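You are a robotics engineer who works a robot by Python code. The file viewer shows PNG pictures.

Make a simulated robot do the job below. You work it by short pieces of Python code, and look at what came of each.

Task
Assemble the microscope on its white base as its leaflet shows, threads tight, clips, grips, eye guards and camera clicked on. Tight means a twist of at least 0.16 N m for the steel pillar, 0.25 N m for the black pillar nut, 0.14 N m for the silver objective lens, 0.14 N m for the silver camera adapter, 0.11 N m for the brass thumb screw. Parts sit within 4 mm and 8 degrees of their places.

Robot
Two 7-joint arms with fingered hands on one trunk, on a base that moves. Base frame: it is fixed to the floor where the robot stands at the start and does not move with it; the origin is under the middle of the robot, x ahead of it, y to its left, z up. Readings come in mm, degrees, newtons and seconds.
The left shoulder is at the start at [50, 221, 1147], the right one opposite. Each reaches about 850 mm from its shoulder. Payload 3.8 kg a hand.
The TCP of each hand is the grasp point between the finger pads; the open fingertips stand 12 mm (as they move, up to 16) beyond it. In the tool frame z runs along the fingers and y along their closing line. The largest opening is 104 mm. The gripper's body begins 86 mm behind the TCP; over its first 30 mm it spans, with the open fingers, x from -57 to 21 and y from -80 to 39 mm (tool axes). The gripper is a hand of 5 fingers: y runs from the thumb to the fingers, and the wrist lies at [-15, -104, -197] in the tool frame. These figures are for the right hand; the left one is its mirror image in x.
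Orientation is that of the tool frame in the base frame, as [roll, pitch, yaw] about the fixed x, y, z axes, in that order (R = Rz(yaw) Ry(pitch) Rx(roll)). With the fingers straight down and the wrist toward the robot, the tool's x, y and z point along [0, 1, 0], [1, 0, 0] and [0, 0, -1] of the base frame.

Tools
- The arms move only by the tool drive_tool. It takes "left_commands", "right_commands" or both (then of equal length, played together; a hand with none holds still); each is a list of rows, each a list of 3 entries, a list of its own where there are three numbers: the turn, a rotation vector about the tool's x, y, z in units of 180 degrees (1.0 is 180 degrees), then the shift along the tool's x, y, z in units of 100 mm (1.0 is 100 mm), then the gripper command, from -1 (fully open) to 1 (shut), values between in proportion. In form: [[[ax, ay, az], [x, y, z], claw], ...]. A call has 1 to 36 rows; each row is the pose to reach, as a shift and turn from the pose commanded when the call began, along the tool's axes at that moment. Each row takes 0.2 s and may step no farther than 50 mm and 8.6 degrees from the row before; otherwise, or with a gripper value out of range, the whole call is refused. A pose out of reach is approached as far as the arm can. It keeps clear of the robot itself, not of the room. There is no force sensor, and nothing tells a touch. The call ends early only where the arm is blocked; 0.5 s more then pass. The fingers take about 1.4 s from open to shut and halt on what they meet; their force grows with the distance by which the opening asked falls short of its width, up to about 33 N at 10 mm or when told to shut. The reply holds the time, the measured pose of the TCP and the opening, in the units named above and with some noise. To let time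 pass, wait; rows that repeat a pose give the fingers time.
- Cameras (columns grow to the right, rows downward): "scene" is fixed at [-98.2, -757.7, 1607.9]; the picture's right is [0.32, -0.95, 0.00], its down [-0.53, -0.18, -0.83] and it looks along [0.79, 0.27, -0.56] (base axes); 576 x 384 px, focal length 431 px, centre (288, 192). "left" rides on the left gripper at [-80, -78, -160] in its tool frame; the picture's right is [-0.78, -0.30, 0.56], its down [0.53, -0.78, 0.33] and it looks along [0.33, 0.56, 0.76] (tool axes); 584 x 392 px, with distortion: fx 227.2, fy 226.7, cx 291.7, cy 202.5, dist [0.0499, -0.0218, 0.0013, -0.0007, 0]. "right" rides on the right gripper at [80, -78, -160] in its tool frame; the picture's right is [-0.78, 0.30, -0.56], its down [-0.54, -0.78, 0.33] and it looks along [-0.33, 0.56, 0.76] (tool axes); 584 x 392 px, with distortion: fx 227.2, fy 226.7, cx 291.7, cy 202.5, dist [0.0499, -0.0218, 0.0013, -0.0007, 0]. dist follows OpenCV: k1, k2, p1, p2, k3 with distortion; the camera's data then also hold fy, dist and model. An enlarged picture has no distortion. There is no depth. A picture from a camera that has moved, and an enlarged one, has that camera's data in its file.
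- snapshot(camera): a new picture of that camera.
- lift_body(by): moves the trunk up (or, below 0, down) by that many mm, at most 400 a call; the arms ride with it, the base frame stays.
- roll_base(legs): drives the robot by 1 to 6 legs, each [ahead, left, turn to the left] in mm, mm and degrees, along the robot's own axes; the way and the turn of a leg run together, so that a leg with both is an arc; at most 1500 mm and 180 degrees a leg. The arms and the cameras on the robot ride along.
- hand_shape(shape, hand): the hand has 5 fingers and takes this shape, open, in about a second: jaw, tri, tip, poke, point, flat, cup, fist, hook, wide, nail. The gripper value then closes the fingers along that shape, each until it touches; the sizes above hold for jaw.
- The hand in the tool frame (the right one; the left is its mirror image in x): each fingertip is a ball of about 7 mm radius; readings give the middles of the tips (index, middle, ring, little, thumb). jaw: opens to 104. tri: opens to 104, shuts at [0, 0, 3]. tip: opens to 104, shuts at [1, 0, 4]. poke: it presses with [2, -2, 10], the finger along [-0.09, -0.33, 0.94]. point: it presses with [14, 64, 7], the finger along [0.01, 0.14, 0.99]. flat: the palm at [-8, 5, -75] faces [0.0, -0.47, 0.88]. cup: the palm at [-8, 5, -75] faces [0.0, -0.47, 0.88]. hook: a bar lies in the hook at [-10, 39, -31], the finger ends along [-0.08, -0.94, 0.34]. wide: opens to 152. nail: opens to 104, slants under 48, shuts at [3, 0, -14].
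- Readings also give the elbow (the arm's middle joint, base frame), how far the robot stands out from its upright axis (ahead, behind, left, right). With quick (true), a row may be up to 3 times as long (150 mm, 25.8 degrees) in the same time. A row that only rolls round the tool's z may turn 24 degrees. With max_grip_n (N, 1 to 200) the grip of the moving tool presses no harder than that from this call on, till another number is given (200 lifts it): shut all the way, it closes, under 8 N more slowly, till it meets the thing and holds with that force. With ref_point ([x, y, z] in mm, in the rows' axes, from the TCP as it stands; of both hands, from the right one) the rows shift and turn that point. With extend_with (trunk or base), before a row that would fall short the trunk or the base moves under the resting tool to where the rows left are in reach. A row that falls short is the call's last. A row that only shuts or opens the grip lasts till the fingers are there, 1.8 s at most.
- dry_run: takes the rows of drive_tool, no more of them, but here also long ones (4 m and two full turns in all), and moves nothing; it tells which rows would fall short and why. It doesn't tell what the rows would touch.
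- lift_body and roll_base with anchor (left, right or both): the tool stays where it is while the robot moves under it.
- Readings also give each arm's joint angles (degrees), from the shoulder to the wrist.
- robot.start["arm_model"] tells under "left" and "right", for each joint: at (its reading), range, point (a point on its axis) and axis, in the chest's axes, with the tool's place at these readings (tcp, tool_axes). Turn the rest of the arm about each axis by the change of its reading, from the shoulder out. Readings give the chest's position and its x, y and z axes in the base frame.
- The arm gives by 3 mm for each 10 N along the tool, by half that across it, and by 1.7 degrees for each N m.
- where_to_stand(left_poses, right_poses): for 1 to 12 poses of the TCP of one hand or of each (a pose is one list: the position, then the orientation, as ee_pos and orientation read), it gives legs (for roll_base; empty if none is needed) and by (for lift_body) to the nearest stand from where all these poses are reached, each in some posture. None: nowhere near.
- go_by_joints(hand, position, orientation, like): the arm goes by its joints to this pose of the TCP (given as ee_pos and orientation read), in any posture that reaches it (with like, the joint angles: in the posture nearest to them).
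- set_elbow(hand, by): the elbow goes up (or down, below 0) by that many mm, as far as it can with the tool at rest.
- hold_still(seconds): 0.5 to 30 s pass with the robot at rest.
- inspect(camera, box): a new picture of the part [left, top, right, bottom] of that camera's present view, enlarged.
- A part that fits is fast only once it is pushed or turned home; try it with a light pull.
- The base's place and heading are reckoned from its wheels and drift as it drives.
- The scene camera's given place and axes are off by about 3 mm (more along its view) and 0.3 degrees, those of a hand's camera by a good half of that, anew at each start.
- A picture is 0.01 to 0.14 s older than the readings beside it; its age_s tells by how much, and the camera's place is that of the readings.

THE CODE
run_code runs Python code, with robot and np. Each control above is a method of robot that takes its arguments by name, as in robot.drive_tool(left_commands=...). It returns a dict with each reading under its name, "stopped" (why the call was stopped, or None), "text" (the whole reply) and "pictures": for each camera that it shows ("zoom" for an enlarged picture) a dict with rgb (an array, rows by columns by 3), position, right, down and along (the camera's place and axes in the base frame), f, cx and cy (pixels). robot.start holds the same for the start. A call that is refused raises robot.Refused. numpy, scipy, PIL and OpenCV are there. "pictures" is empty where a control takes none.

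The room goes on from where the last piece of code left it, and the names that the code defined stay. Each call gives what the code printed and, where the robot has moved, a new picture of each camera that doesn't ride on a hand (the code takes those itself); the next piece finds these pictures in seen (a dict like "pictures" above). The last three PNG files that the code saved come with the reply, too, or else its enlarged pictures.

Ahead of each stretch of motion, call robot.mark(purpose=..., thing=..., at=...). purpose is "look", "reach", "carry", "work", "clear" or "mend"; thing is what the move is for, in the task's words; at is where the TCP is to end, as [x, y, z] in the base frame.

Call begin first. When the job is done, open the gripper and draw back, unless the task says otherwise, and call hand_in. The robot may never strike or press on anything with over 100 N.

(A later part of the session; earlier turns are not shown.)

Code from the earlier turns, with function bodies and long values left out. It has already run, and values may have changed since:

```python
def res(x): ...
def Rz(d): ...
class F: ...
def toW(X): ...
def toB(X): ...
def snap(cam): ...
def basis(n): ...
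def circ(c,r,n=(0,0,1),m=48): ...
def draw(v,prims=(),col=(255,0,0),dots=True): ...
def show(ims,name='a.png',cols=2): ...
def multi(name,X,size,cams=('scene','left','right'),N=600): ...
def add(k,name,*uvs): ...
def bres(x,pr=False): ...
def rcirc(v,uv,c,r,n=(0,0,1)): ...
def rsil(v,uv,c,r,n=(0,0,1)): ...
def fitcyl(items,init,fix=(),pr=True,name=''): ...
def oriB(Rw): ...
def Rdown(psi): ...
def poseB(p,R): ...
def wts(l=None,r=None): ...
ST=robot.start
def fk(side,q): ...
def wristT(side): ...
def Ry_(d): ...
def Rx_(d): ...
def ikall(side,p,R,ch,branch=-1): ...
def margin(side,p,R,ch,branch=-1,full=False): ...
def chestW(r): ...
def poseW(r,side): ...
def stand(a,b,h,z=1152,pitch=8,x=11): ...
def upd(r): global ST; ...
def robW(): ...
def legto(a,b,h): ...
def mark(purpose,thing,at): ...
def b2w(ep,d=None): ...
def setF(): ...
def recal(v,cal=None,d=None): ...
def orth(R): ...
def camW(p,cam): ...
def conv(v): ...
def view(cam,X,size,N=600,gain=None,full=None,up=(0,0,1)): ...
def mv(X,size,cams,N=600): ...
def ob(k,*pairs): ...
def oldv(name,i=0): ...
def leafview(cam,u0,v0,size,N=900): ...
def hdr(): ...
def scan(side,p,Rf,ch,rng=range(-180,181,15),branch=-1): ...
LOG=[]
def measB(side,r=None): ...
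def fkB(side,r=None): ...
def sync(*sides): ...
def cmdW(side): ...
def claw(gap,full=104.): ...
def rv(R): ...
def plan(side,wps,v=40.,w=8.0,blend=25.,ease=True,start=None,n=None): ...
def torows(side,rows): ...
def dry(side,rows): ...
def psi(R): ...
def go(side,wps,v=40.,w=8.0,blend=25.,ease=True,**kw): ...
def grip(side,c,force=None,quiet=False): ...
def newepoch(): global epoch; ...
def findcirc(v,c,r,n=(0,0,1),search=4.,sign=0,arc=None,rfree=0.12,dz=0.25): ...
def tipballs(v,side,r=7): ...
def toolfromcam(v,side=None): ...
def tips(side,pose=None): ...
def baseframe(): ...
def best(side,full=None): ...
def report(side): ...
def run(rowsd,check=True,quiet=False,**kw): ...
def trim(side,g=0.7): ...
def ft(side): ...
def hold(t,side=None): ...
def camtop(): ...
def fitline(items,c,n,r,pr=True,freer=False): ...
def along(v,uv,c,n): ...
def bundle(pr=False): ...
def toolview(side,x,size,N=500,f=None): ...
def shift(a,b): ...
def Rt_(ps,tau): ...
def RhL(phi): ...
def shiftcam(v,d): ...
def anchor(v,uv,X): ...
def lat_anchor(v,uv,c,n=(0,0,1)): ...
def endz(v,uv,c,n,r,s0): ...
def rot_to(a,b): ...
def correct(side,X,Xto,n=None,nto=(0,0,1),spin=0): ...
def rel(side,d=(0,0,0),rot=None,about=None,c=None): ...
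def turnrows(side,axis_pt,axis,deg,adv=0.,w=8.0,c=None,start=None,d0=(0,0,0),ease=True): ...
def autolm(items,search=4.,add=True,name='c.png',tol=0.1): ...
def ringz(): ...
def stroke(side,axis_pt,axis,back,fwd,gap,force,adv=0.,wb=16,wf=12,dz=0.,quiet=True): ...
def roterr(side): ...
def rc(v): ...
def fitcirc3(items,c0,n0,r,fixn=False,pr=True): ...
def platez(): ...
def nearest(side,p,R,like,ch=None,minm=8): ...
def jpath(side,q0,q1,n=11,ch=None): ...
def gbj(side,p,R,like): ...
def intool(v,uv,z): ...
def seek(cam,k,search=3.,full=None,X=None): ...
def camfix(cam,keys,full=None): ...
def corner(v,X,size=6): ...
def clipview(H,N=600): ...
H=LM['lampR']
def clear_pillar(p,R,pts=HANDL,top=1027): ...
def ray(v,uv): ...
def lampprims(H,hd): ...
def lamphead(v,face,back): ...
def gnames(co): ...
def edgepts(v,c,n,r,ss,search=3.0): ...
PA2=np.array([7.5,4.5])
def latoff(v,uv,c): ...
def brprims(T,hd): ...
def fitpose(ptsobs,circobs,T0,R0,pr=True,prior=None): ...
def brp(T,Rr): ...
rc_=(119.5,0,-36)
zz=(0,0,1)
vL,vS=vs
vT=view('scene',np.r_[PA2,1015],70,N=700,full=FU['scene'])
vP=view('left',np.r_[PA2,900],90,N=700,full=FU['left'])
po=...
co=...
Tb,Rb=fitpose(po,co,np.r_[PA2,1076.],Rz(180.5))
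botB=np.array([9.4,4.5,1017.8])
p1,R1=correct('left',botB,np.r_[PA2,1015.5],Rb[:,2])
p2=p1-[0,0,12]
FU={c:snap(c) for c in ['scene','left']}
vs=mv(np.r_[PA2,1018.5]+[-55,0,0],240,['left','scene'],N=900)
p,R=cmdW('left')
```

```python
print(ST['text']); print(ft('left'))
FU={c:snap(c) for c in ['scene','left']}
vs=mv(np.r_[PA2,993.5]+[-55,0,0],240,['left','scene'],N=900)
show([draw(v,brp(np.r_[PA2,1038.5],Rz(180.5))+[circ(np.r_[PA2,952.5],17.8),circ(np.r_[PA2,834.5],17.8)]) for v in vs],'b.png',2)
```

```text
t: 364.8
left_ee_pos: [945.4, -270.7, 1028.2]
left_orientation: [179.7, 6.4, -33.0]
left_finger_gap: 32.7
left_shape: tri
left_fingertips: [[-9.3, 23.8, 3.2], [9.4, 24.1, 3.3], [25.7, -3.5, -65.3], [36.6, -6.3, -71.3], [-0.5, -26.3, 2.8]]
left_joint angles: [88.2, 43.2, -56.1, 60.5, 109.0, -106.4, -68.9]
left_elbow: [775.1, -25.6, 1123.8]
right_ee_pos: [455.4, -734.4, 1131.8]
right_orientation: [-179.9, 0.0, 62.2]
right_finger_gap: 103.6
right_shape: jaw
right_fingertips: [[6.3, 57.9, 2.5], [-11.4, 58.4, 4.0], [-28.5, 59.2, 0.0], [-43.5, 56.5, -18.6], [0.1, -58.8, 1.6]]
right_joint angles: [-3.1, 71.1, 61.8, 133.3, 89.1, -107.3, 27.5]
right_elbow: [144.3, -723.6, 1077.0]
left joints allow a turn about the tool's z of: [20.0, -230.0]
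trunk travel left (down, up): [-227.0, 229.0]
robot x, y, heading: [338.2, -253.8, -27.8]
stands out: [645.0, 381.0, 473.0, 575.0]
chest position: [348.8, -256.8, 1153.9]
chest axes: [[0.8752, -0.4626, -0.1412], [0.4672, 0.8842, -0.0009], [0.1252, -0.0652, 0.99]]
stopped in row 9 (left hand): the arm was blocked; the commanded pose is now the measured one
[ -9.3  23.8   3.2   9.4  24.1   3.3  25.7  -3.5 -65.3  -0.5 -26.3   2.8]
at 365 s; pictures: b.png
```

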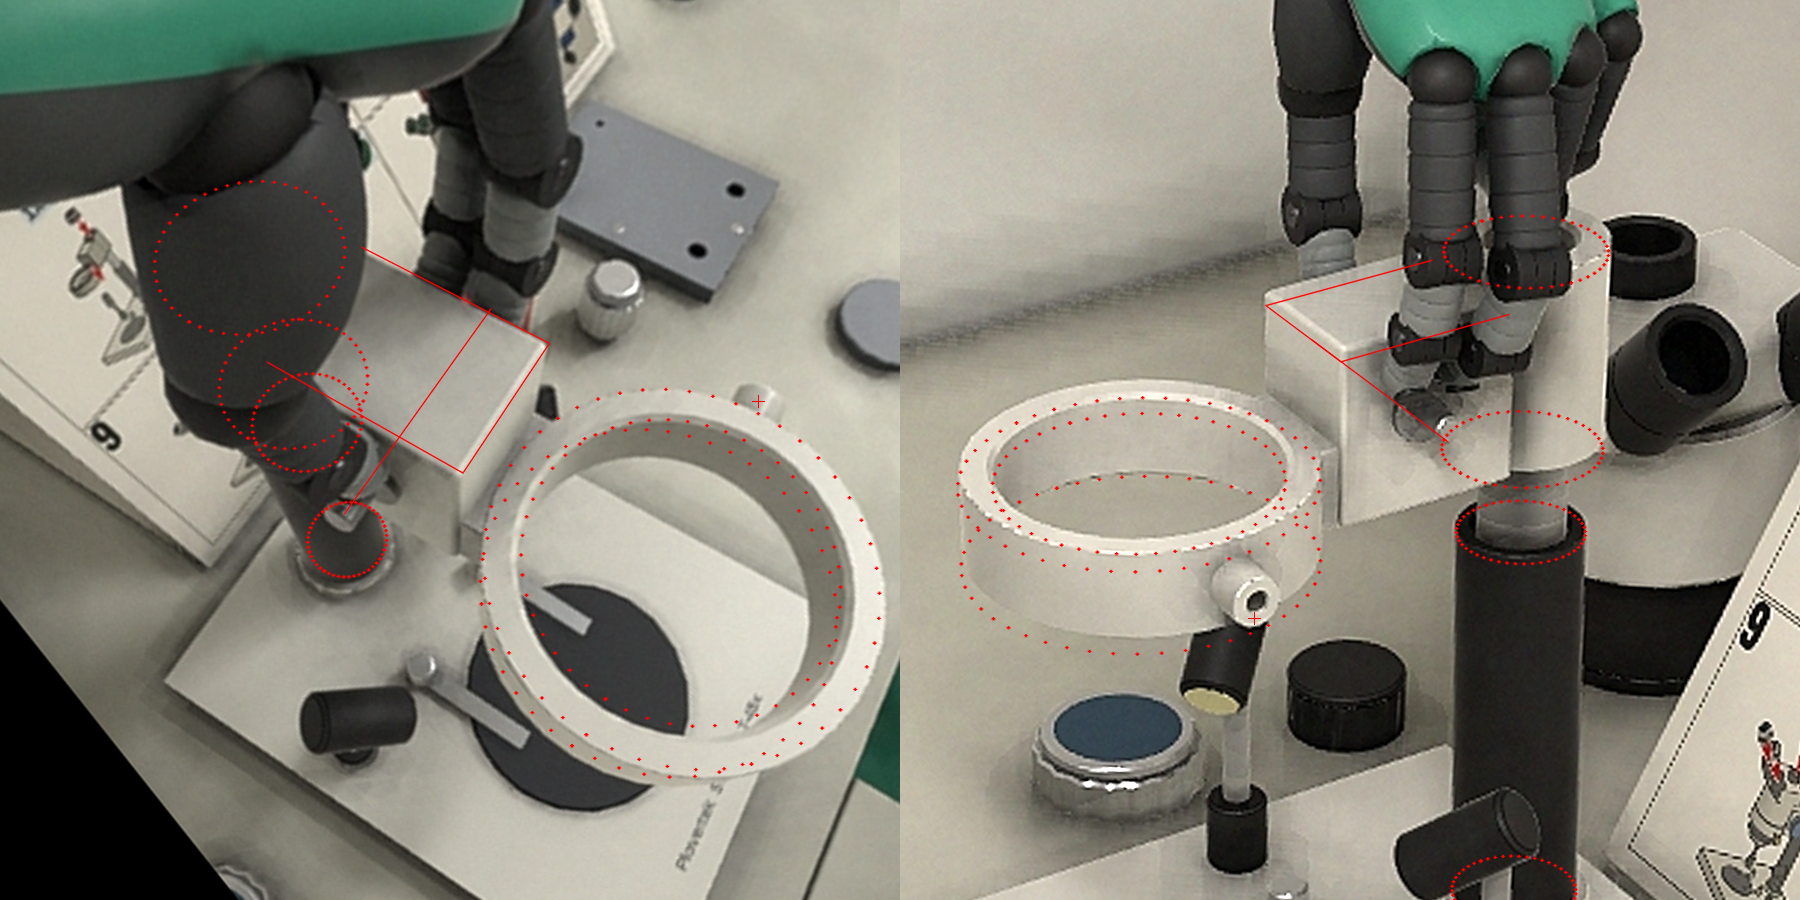

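```python
sync()
report('left')
basep=[np.array([[-190,-86,825.1],[43,-84,825.1],[42,96,825.1],[-191,94,825.1],[-190,-86,825.1]]),np.array([[-190,-86,801.5],[43,-84,801.5]]),circ(np.r_[PA2,834.5],21.5),circ([-51.2,-24.5,841],5),circ([-51.9,31.8,841],5),circ(H+[0,0,20.5],9),circ(np.r_[PA2,952.5],17.8)]
v1=view('scene',[-20,-30,830],170,N=900,full=FU['scene']); v2=view('scene',np.r_[PA2,980],130,N=900,full=FU['scene'])
show([draw(v1,basep),draw(v2,basep)],'b.png')
print(LOG[-1] if isinstance(LOG,list) else type(LOG))
```

```text
left t=364.8 cmd [ -37.14    5.86 1028.2 ] psi -89.4 | read [0. 0. 0.] cam [-0.1  -0.72  0.25] fk [ 0.29 -0.48  1.7 ] rot [-0.02  0.08 -0.01] gap 32.7 q [88.2, 43.2, -56.1, 60.5, 109.0, -106.4, -68.9] [' [20.0, -230.0]']
('left', 10.9, (array([ 765.11, -652.19,  963.  ]), array([[ 0.93,  0.36, -0.  ],
       [ 0.36, -0.93, -0.  ],
       [-0.  ,  0.  , -1.  ]])), (array([ 765.9, -650. ,  963.2]), array([[ 0.93,  0.37,  0.  ],
       [ 0.37, -0.93,  0.  ],
       [ 0.  , -0.  , -1.  ]])), (array([ 766.15, -650.95,  962.9 ]), array([[ 0.93,  0.36, -0.  ],
       [ 0.36, -0.93,  0.  ],
       [ 0.  , -0.  , -1.  ]])))
at 365 s; pictures: b.png
```

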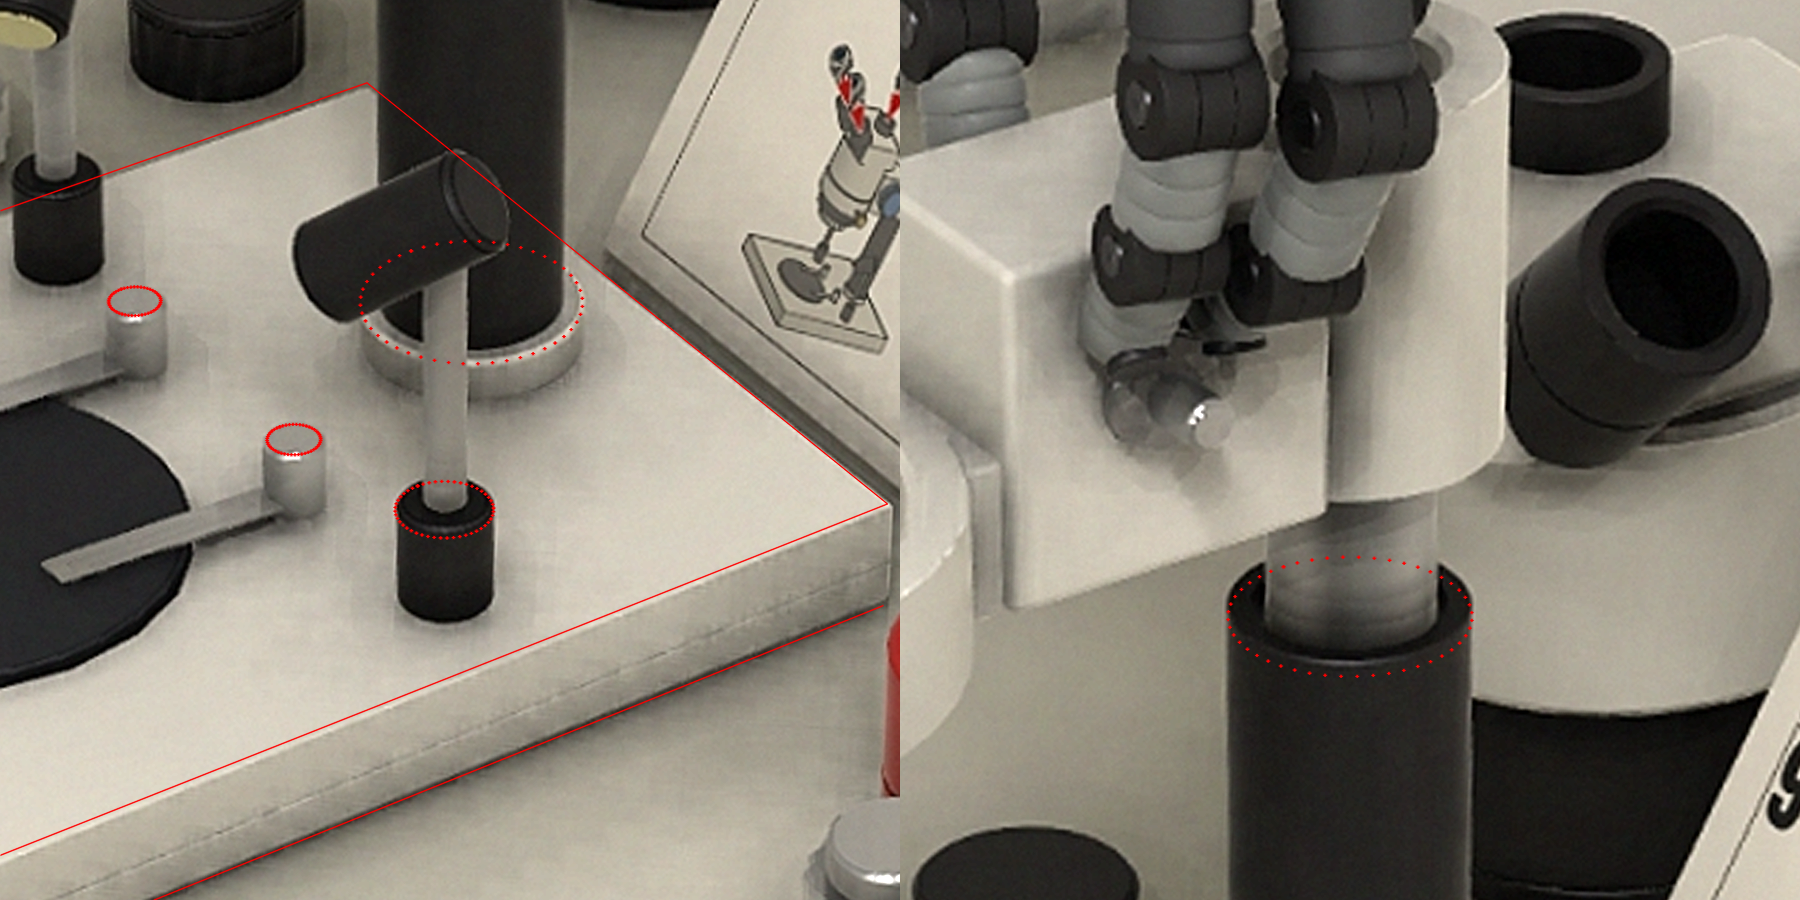

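```python
p,R=cmdW('left')
Rn=Rdown(-89.4); pn=np.array([7.8,5.2,1031.])
mark('mend','focus arm',pn)
r0=[(p+[0,0,1],R,claw(60))]
r0+=plan('left',[(p+[8,0,5],R,claw(61)),(pn,Rn,claw(61))],v=[8,14],w=4,start=r0[-1],blend=5)
print(dry('left',r0))
run({'left':r0[:1]})
FU={c:snap(c) for c in ['scene','left']}
v2=view('scene',np.r_[PA2,980]+[-40,0,0],220,N=800,full=FU['scene'])
show([draw(v2,brp(np.r_[PA2,1043],Rz(180.5)))],'b.png')
```

```text
every row is in reach
left fingertips at the last pose, as now bent (base frame): [[963.0, -313.0, 1028.0], [977.0, -322.0, 1028.0], [1007.0, -308.0, 1097.0], [1017.0, -313.0, 1103.0], [997.0, -276.0, 1029.0]]
left t=366.2 cmd [ -37.14    5.86 1029.2 ] psi -89.4 | read [ 2.11 -1.72  1.4 ] cam [ 2.42 -2.19  0.55] fk [ 1.85 -1.26  2.5 ] rot [-0.23 -0.14  0.03] gap 60.4 q [88.3, 42.7, -56.0, 59.5, 108.8, -106.3, -69.3] [' [20.0, -220.0]']
at 366 s; pictures: scene, b.png
```

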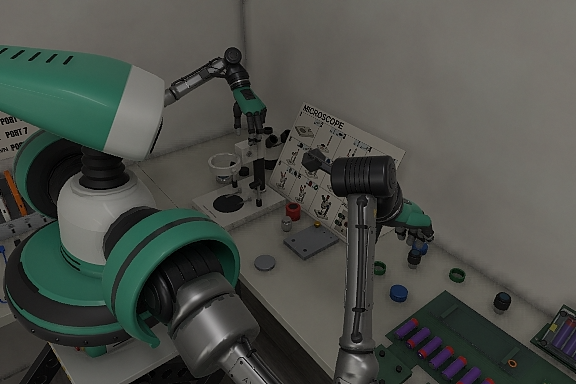

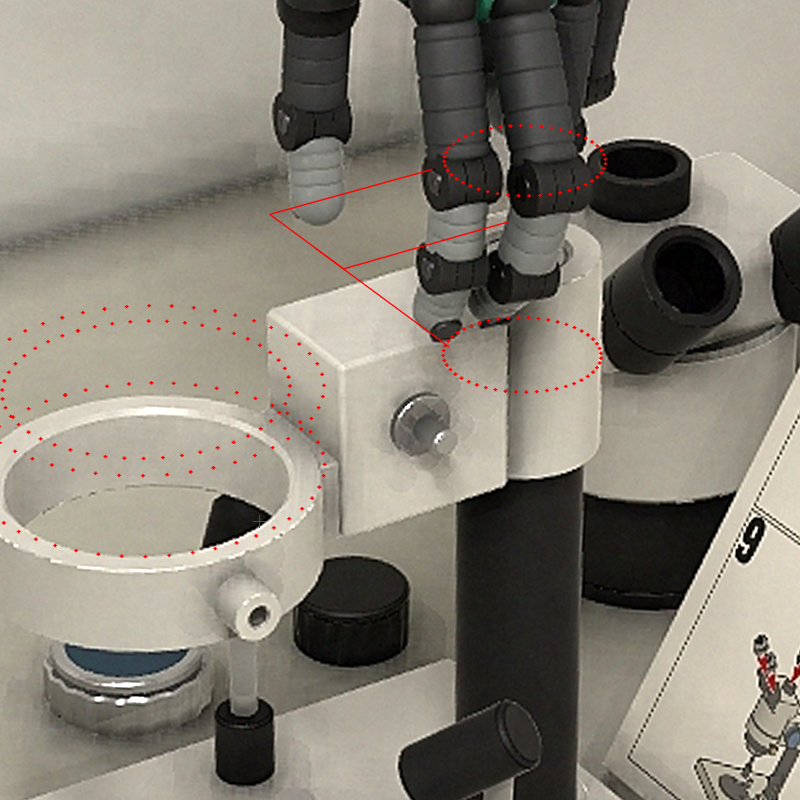

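```python
vs=mv(np.r_[PA2,969]+[-55,0,0],240,['left','scene'],N=900)
show([draw(v,brp(np.r_[PA2,1014.3],Rz(180.5))+[circ([-112,3,828],47),basep[0]]) for v in vs],'b.png',2)
for v in vs: print(findcirc(v,np.r_[PA2,978.3]+Rz(180.5)@[119.5,0,0],47,search=4))
print(findcirc(vs[0],[-112,3,828],47,search=4))
```

```text
(array([-111.72,    5.93,  978.3 ]), np.float64(46.431226291736536), 0.09810133938456528)
(array([-112.45,    4.01,  978.3 ]), np.float64(47.08962010477622), 0.42993373133231627)
(array([-111.89,    5.64,  828.  ]), np.float64(47.22520713688861), 0.14894758579942557)
at 366 s; pictures: b.png
```

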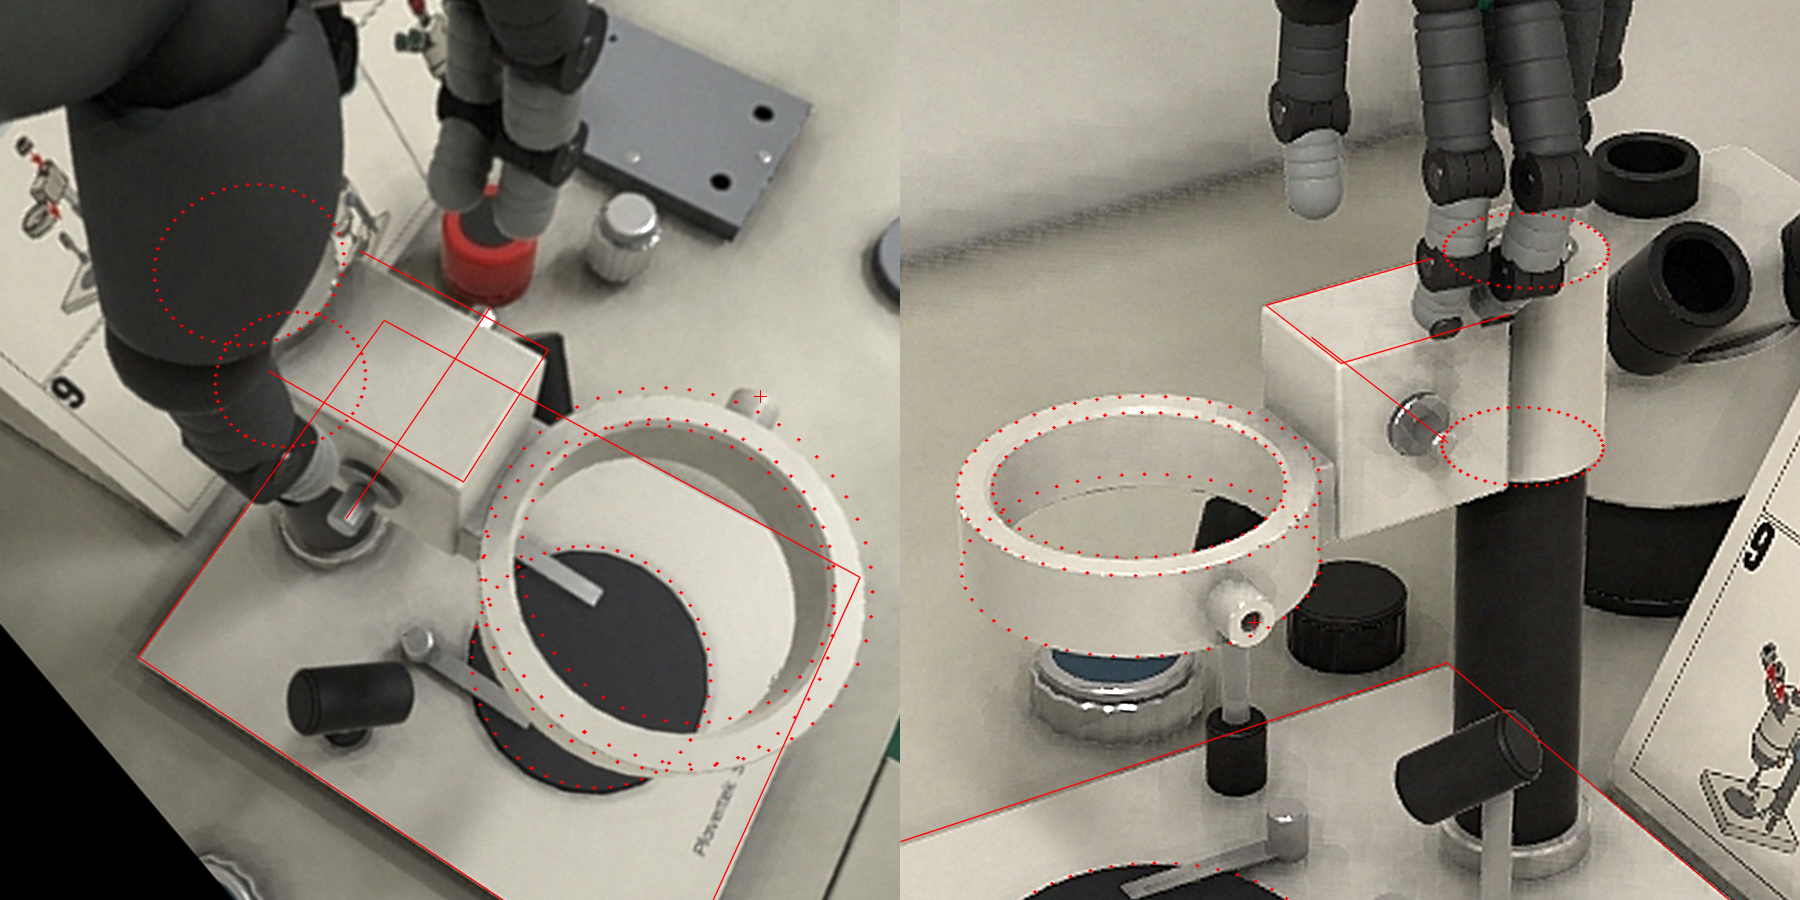

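```python
ch=chestW(ST)
for tau in [0,10]:
    print(tau,' '.join(f"{ps}:{margin('left',np.r_[PA2,1030],Rt_(ps,tau),ch):.0f}" for ps in range(-135,136,15)))
NT=np.array([42.4,155.5,819.]); RN=Rt_(40,10)
gN=np.array([NT[0],NT[1],814.]); preN=gN-48*RN[:,2]
print(margin('left',gN,RN,ch,full=True))
p,R=cmdW('left')
mark('reach','black pillar nut',preN)
wps=[(p+[-5,5,28],Rt_(-80,0),None),(np.array([-10,110,1045.]),Rt_(-10,4),claw(56)),(preN+[-8,8,80],Rt_(35,10),claw(56)),(preN,RN,claw(56))]
rows=plan('left',wps,v=[18,35,35,28],w=8.2,blend=30); print(len(rows),[round(clear_pillar(r[0],r[1]).min()) for r in rows])
run({'left':rows})
FU={c:snap(c) for c in ['scene','left']}
vs=mv(NT,120,['left','scene'],N=600)+mv(np.array([30,100,920.]),380,['scene'],N=600)
show([draw(v,[circ(NT,19)]) for v in vs]+[FU['left']],'b.png',2)
```

```text
0 -135:-99 -120:-99 -105:13 -90:24 -75:33 -60:42 -45:50 -30:53 -15:49 0:45 15:44 30:38 45:32 60:26 75:21 90:17 105:13 120:8 135:3
10 -135:-99 -120:-99 -105:-99 -90:10 -75:24 -60:34 -45:42 -30:51 -15:54 0:48 15:43 30:41 45:37 60:31 75:26 90:21 105:16 120:12 135:8
(np.float64(62.49697423831239), array([ 77.45,  59.03, -84.5 ,  75.97,  51.67, -48.54,  70.13]), array([-385.45,  160.85, 1090.51]))
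21 [50, 63, 67, 69, 72, 80, 91, 105, 120, 134, 147, 162, 155, 134, 115, 100, 87, 71, 56, 50, 50]
left t=371.5 cmd [ 37.04 161.89 861.27] psi 40.0 | read [ 1.61 -3.95  3.03] cam [ 2.35 -3.71  2.98] fk [ 1.28 -3.69  2.46] rot [-0.15 -0.36  0.01] gap 57.2 q [70.2, 61.1, -67.2, 80.7, 50.4, -57.3, 64.0] [' [90.0, -80.0]']
at 372 s; pictures: scene, b.png
```

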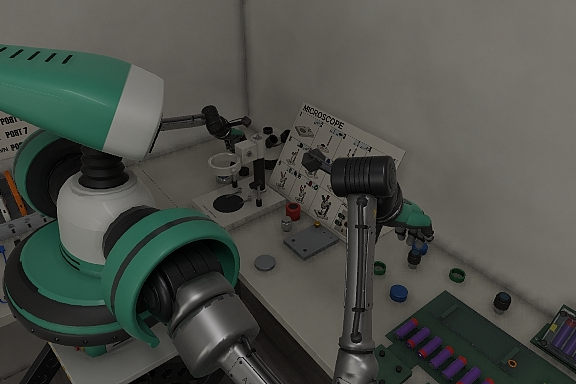

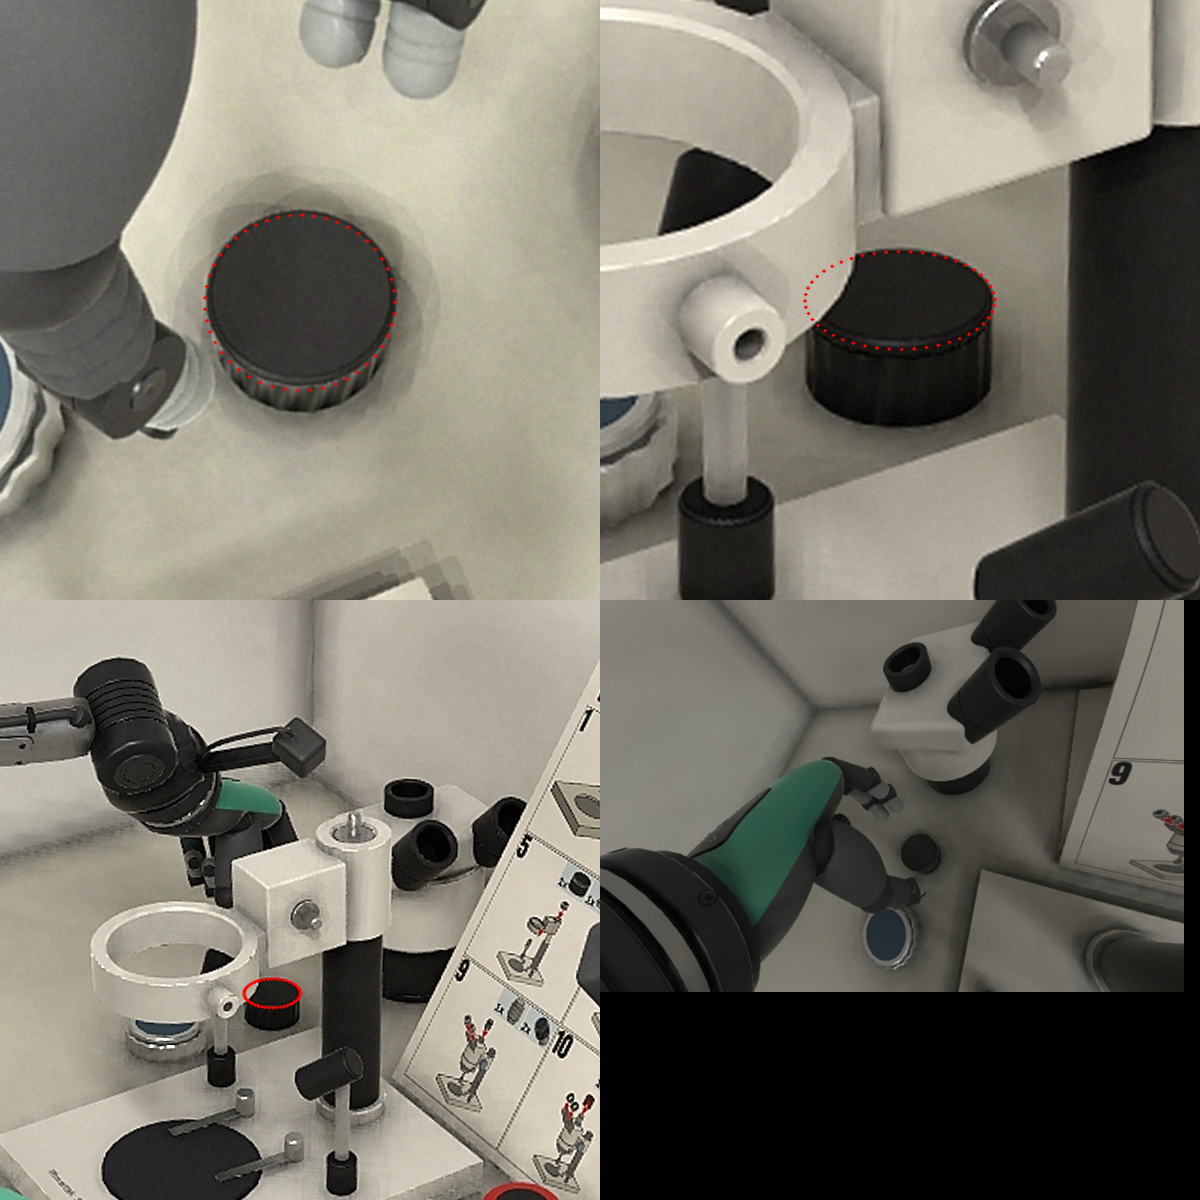

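```python
HV=[view('left',[150,140,900],200,N=900,full=FU['left'])]
print(trim('left',0.85))
mark('reach','black pillar nut',gN)
go('left',[(gN+[0,0,0.5],RN,claw(54))],v=18)
grip('left',1,12); print(ft('left'))
mark('carry','black pillar nut',np.r_[PA2,1030])
go('left',[(gN+[-6,8,45],RN,None)],v=18); print(ft('left'))
FU={c:snap(c) for c in ['scene','left']}
vN=view('left',NT+[-6,8,45],80,N=900,full=FU['left'])
show([draw(vN,[circ(NT+[-6,8,44.5],19)]),HV[0]],'b.png',2)
```

```text
[ 1.48 -3.21  2.4 ]
left t=372.8 cmd [ 42.4 155.5 814.5] psi 40.0 | read [ 0.22  2.79 -0.8 ] cam [-1.45  1.57 -0.3 ] fk [-1.63  3.19 -0.91] rot [0.06 0.03 0.04] gap 54.6 q [66.2, 57.8, -68.1, 75.8, 47.2, -52.4, 65.4] [' [80.0, -70.0]']
left t=374.3 cmd [ 42.4 155.5 814.5] psi 40.0 | read [-1.    1.74 -0.2 ] cam [-0.76  0.88 -1.63] fk [-0.89  1.66 -0.74] rot [ 0.17 -0.01 -0.04] gap 31.9 q [66.2, 57.7, -68.1, 75.9, 47.0, -52.4, 65.4] [' [80.0, -70.0]']
[ -9.1  21.6   4.6   8.5  22.8   4.4  24.4  -7.4 -56.5  -0.4 -24.4   2.8]
left t=375.9 cmd [ 36.4 163.5 859. ] psi 40.0 | read [-0.12  3.43 -2.5 ] cam [-1.05  2.64 -1.4 ] fk [-0.73  3.18 -1.66] rot [ 0.1   0.06 -0.05] gap 29.6 q [68.6, 61.1, -65.7, 79.7, 50.2, -56.9, 62.5] [' [90.0, -80.0]']
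[ -8.4  21.7   3.4   8.9  22.2   4.3  24.9  -5.2 -64.1  -0.4 -24.4   2.8]
at 376 s; pictures: scene, b.png
```

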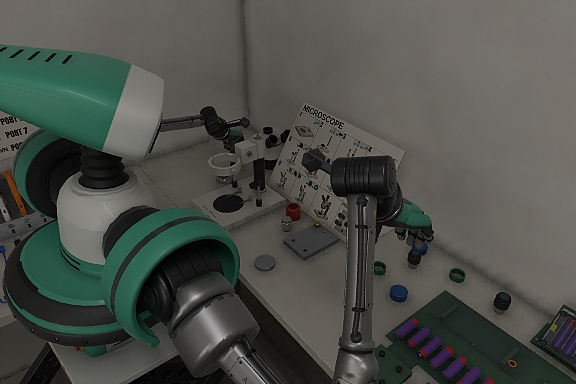

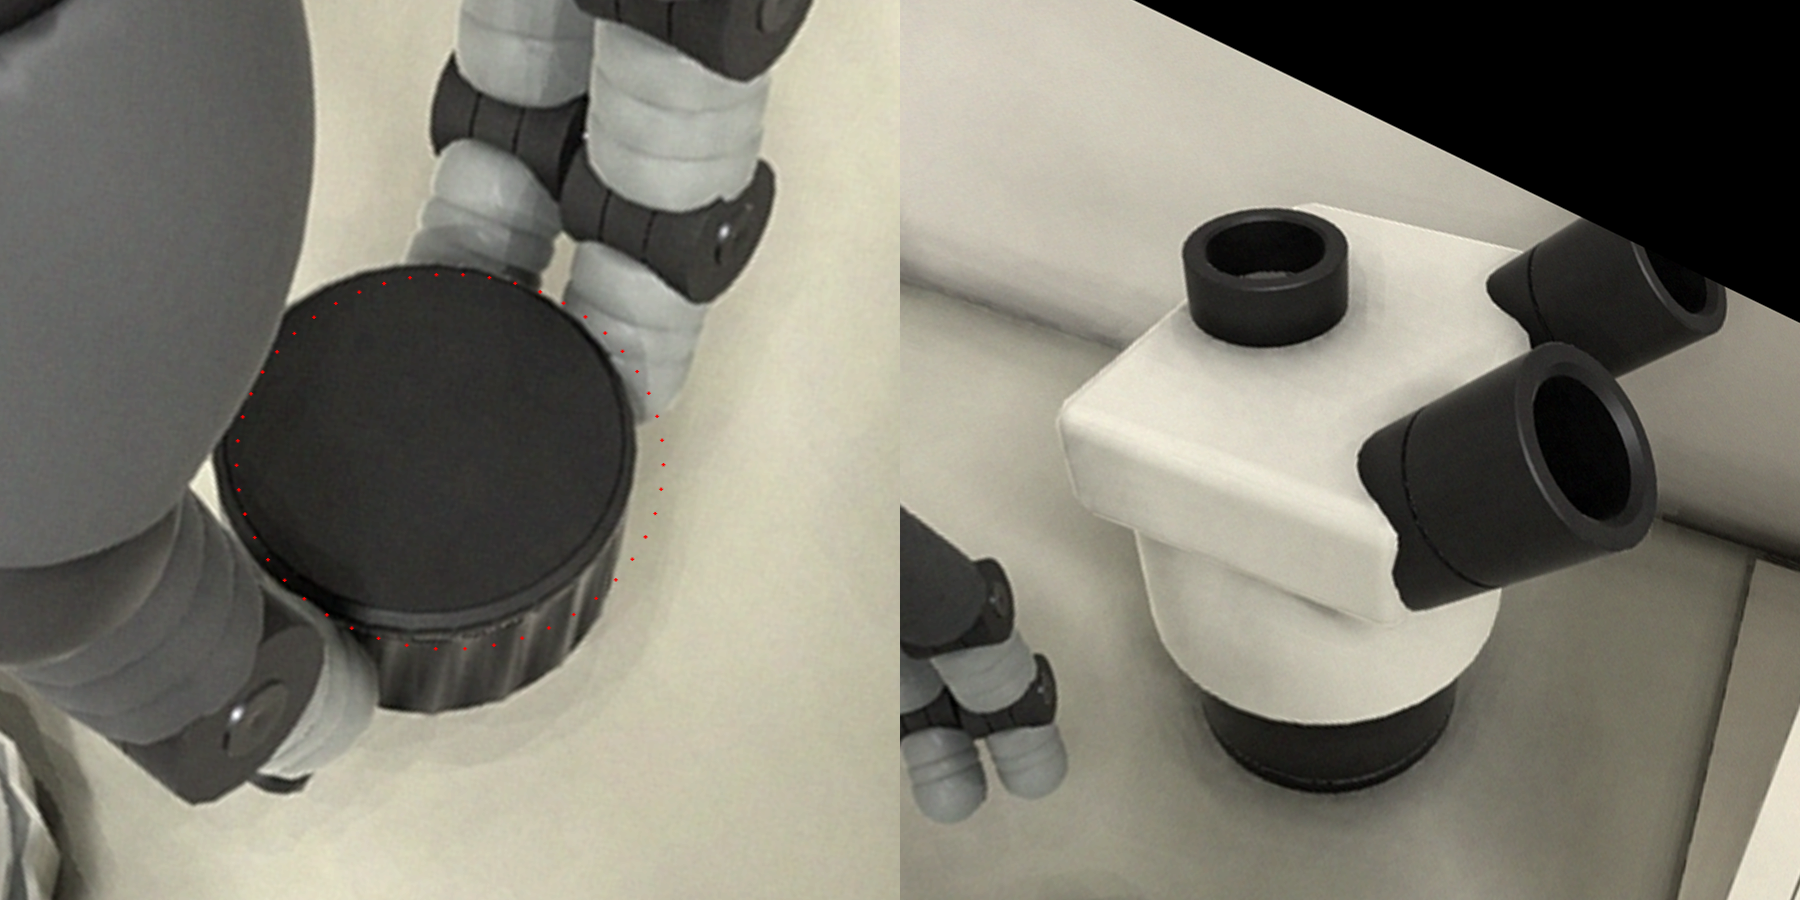

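```python
print(trim('left',0.8))
p,R=cmdW('left'); top=NT+[-6,8,44.5]+[-1.0,2.0,-0.5]
pT,RT=correct('left',top,np.r_[PA2,1050],spin=30)
wps=[(p+[-6,0,120],Rz(8)@R,None),(np.array([20,95,1058.]),Rz(22)@R,None),(pT+[0,10,8],RT,None),(pT,RT,None)]
rows=plan('left',wps,v=[35,35,30,10],w=7,blend=30); print(len(rows),[round(clear_pillar(r[0],r[1]).min()) for r in rows])
run({'left':rows}); print(ft('left'))
FU={c:snap(c) for c in ['scene','left']}
vs=mv(np.r_[PA2,1030],90,['left','scene'],N=900)
show([draw(v,[circ(np.r_[PA2,1050],19),circ(np.r_[PA2,1032.5],19),circ(np.r_[PA2,1014.3],22)]) for v in vs],'b.png',2)
```

```text
[-0.51  2.47 -1.48]
12 [53, 61, 84, 102, 99, 95, 95, 93, 91, 92, 81, 78]
left t=378.7 cmd [   7.69    5.15 1044.52] psi 70.0 | read [ 2.56 -2.13 -1.42] cam [ 2.29 -1.38 -2.82] fk [ 3.18 -2.32 -0.74] rot [-0.22  0.28  0.27] gap 29.6 q [89.3, 43.2, -64.1, 94.7, 44.3, -112.4, 101.7] [' [190.0, -90.0]']
[ -8.4  21.7   3.4   8.9  22.2   4.3  24.9  -5.2 -64.1  -0.4 -24.4   2.8]
at 379 s; pictures: scene, b.png
```

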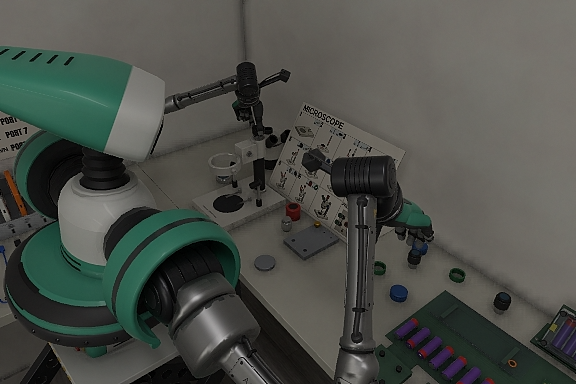

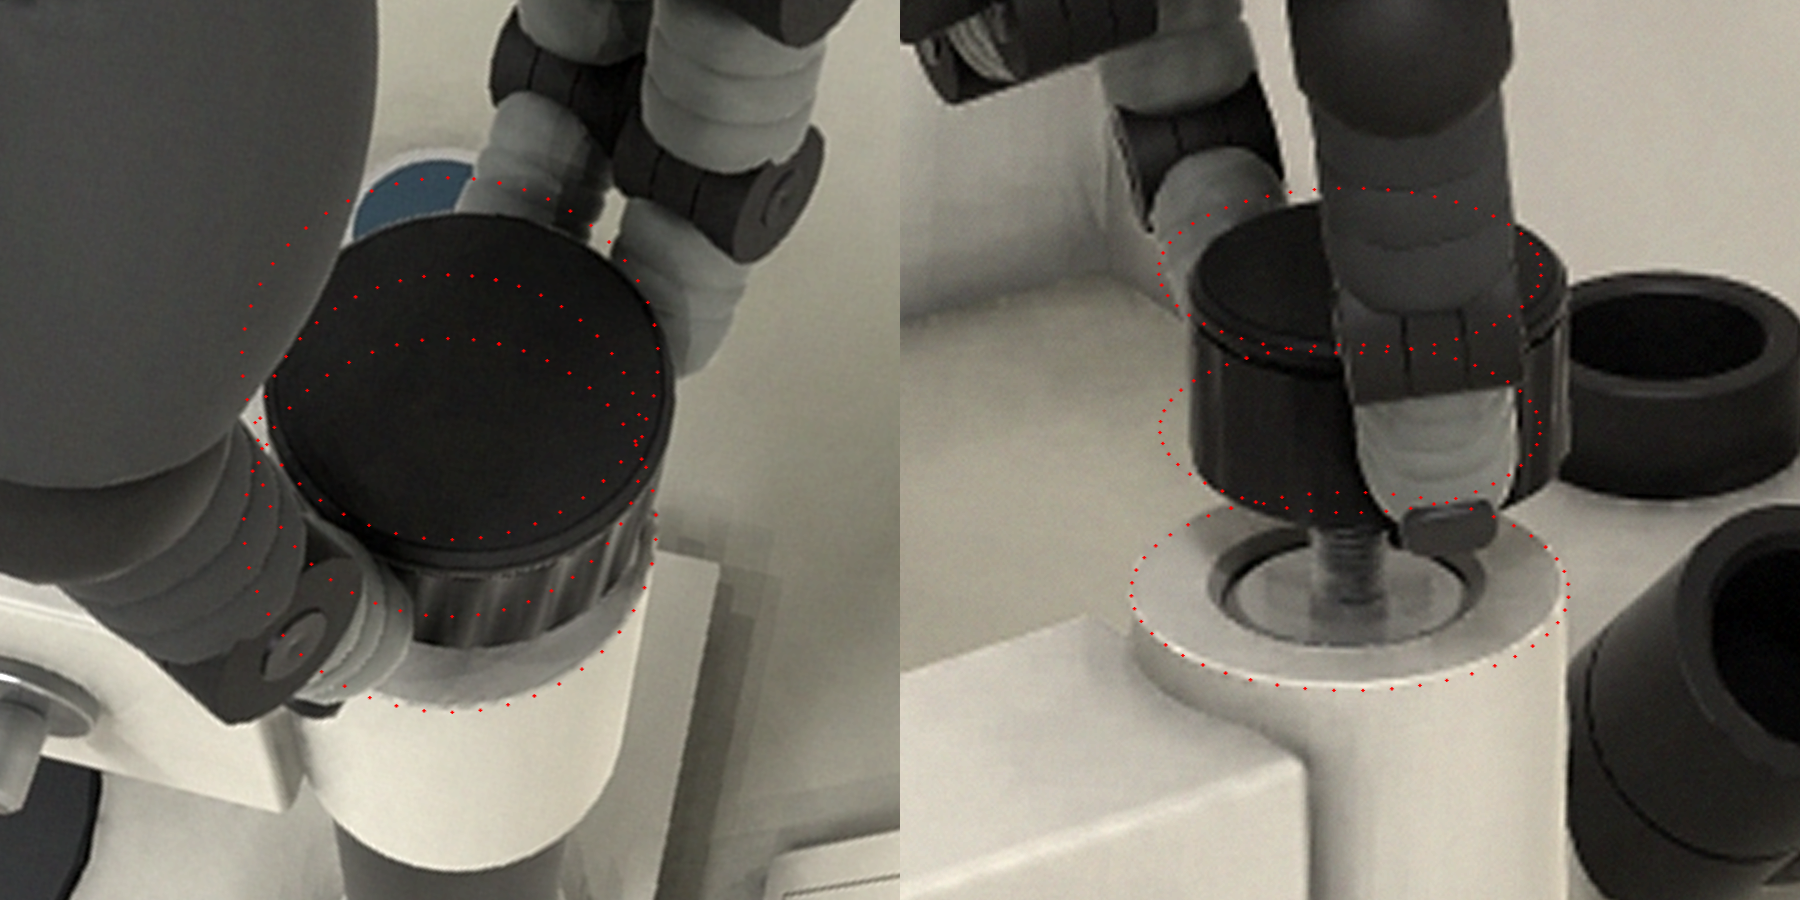

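```python
FU={c:snap(c) for c in ['scene','left']}
vs=mv(np.r_[PA2,1030],90,['left','scene'],N=900)
print(toolfromcam(FU['left'])[0]-cmdW('left')[0])
def nutmeas(vs,z):
    tl=findcirc(vs[0],np.r_[PA2,z]+[1.5,-1.5,0],18.8,search=3.5); tu=findcirc(vs[0],np.r_[PA2,1014.3],21.8,search=2.5,arc=None)
    return tl,tu
print(nutmeas(vs,1048.5))
show([draw(v,[circ(np.r_[PA2,1048.5]+[2.5,-1.5,0],18.8),circ(np.r_[PA2,1031]+[2.5,-1.5,0],18.8),circ(np.r_[PA2,1014.3],22),circ(np.r_[PA2,954.3],22)]) for v in vs],'b.png',2)
```

```text
[ 2.29 -1.38 -2.82]
((array([   9.96,    2.24, 1048.5 ]), np.float64(18.776360805413095), 0.07668909413495278), (array([   7.54,    5.24, 1014.3 ]), np.float64(21.942372708956455), 0.16040472914400905))
at 379 s; pictures: b.png
```

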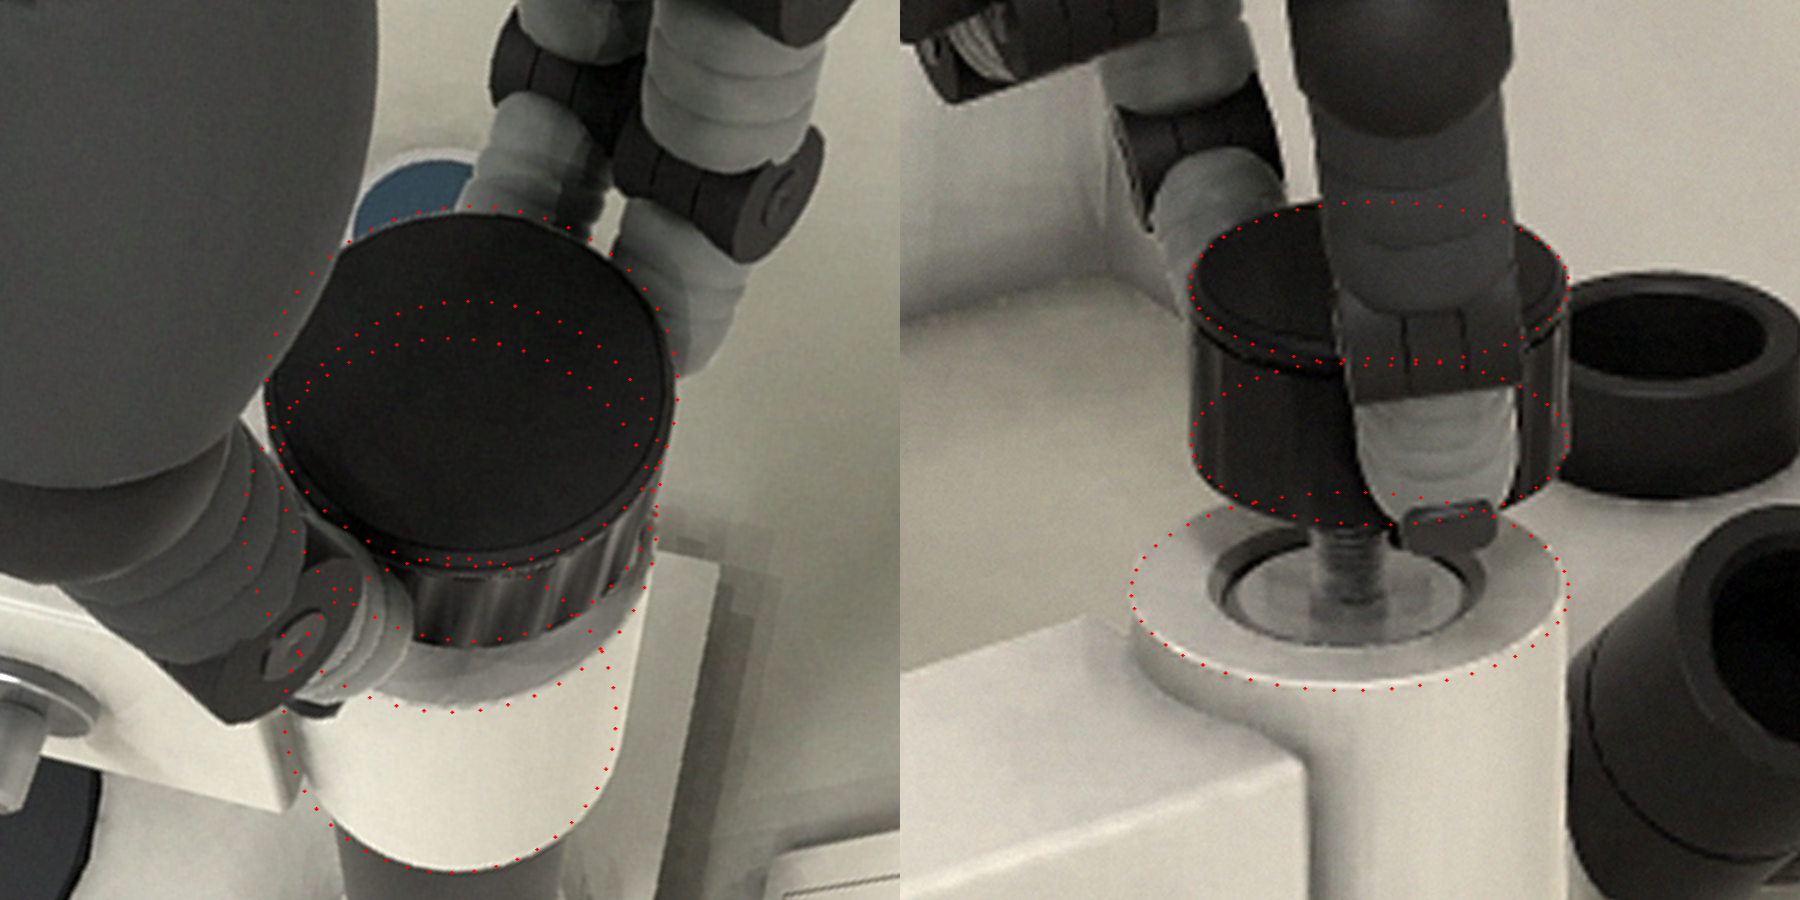

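```python
p,R=cmdW('left')
go('left',[(p+[-2.3,2.0,-2.5],R,None)],v=3)
FU={c:snap(c) for c in ['scene','left']}
vs=mv(np.r_[PA2,1030],90,['left','scene'],N=900)
print(nutmeas(vs,1046))
show([draw(v,[circ(np.r_[PA2,1046],18.8),circ(np.r_[PA2,1028.5],18.8),circ(np.r_[PA2,1014.3],22)]) for v in vs],'b.png',2)
```

```text
left t=379.8 cmd [   5.39    7.15 1042.02] psi 70.0 | read [1.68 0.48 0.58] cam [ 2.   -0.77  0.98] fk [ 1.82  0.24 -0.18] rot [-0.23  0.22  0.26] gap 29.6 q [89.4, 44.3, -64.9, 95.5, 45.0, -111.8, 102.0] [' [200.0, -100.0]']
((array([   6.88,    6.87, 1046.  ]), np.float64(19.210327649512482), 0.07327868345501817), (array([   7.73,    5.18, 1014.3 ]), np.float64(21.945014772780674), 0.11946804808405144))
at 380 s; pictures: scene, b.png
```

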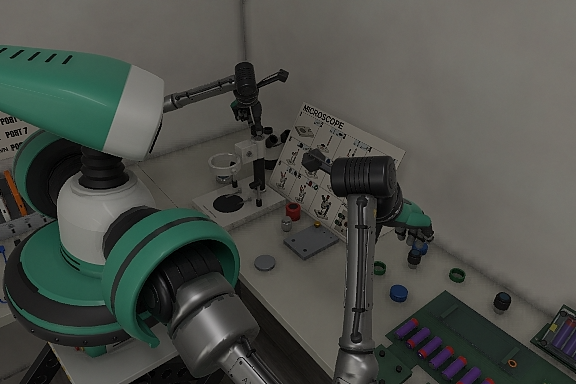

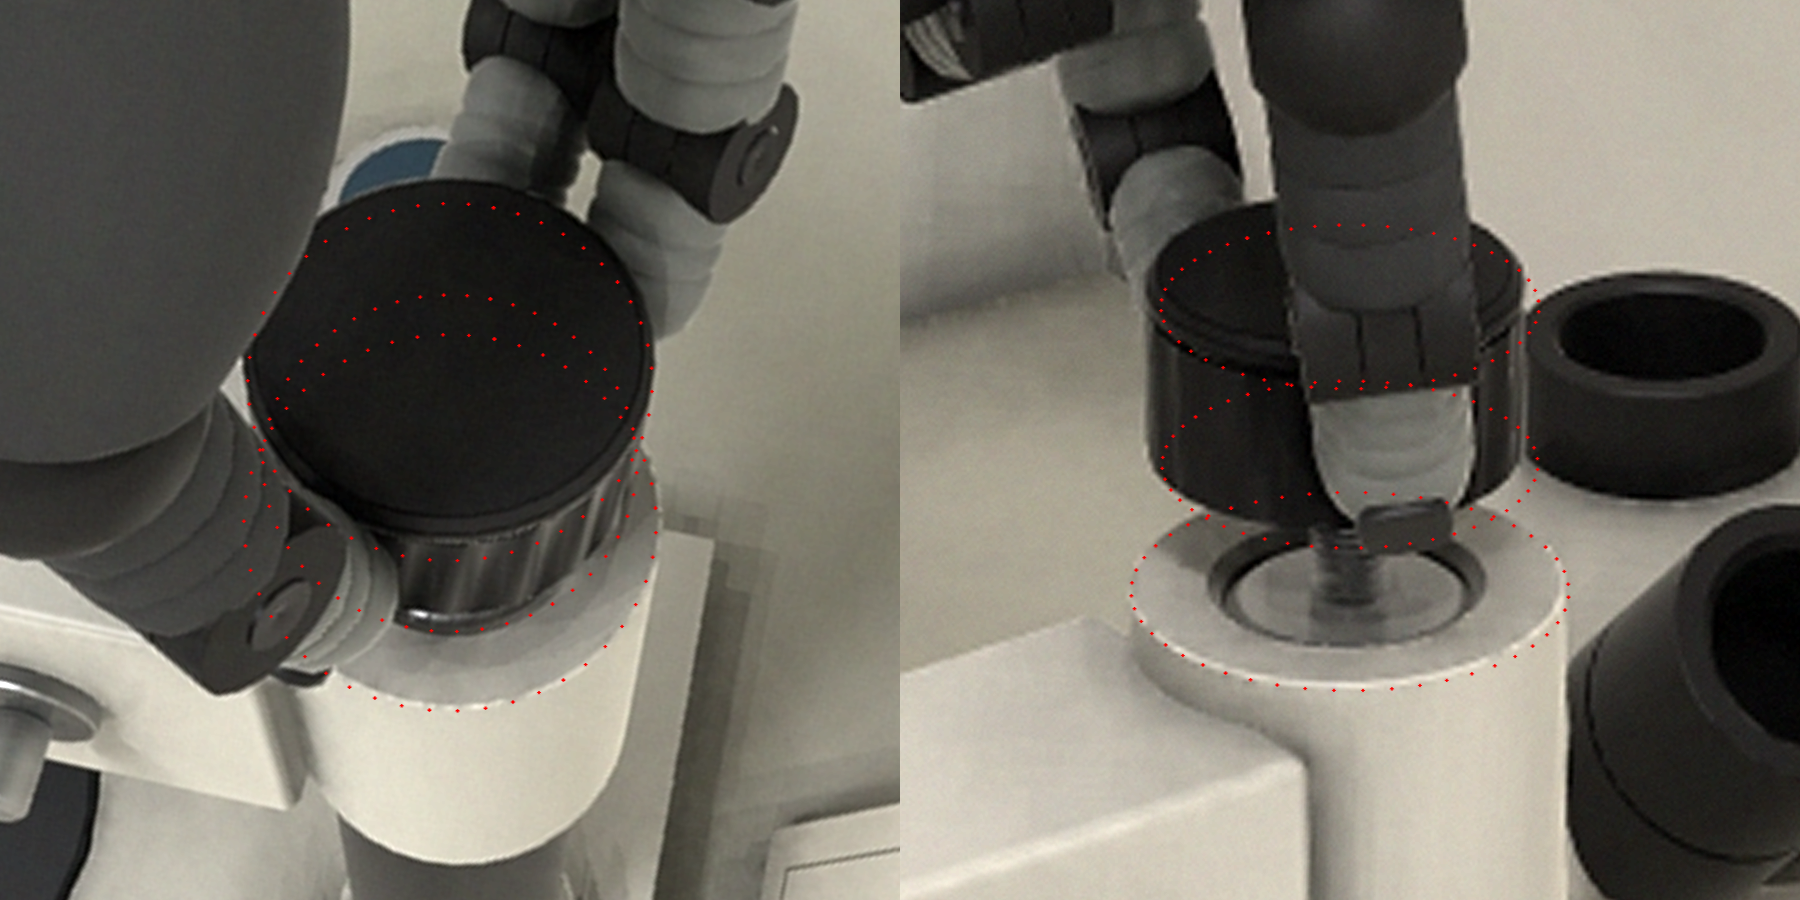

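```python
p,R=cmdW('left')
go('left',[(p+[0.4,-0.8,-2.5],R,None),(p+[0.4,-0.8,-5],R,None)],v=1.5,blend=0); print(ft('left'))
FU={c:snap(c) for c in ['scene','left']}
vs=mv(np.r_[PA2,1030],90,['left','scene'],N=900)
print(nutmeas(vs,1043))
show([draw(v,[circ(np.r_[PA2,1043],18.8),circ(np.r_[PA2,1025.5],18.8),circ(np.r_[PA2,1014.3],22)]) for v in vs],'b.png',2)
```

```text
left t=381.0 cmd [   5.79    6.35 1037.02] psi 70.0 | read [3.3  0.94 1.98] cam [ 2.83 -0.6   1.71] fk [3.04 0.15 1.51] rot [-0.2   0.26  0.22] gap 29.7 q [89.1, 44.1, -65.0, 95.3, 44.8, -111.5, 102.2] [' [200.0, -100.0]']
[ -8.4  21.7   3.4   9.   22.3   3.2  24.9  -5.2 -64.1  -0.4 -24.4   2.8]
((array([   8.16,    5.44, 1043.  ]), np.float64(19.088940130138514), 0.06184529436255226), (array([   7.27,    5.57, 1014.3 ]), np.float64(22.187266300751578), 0.2346458869810345))
at 381 s; pictures: scene, b.png
```

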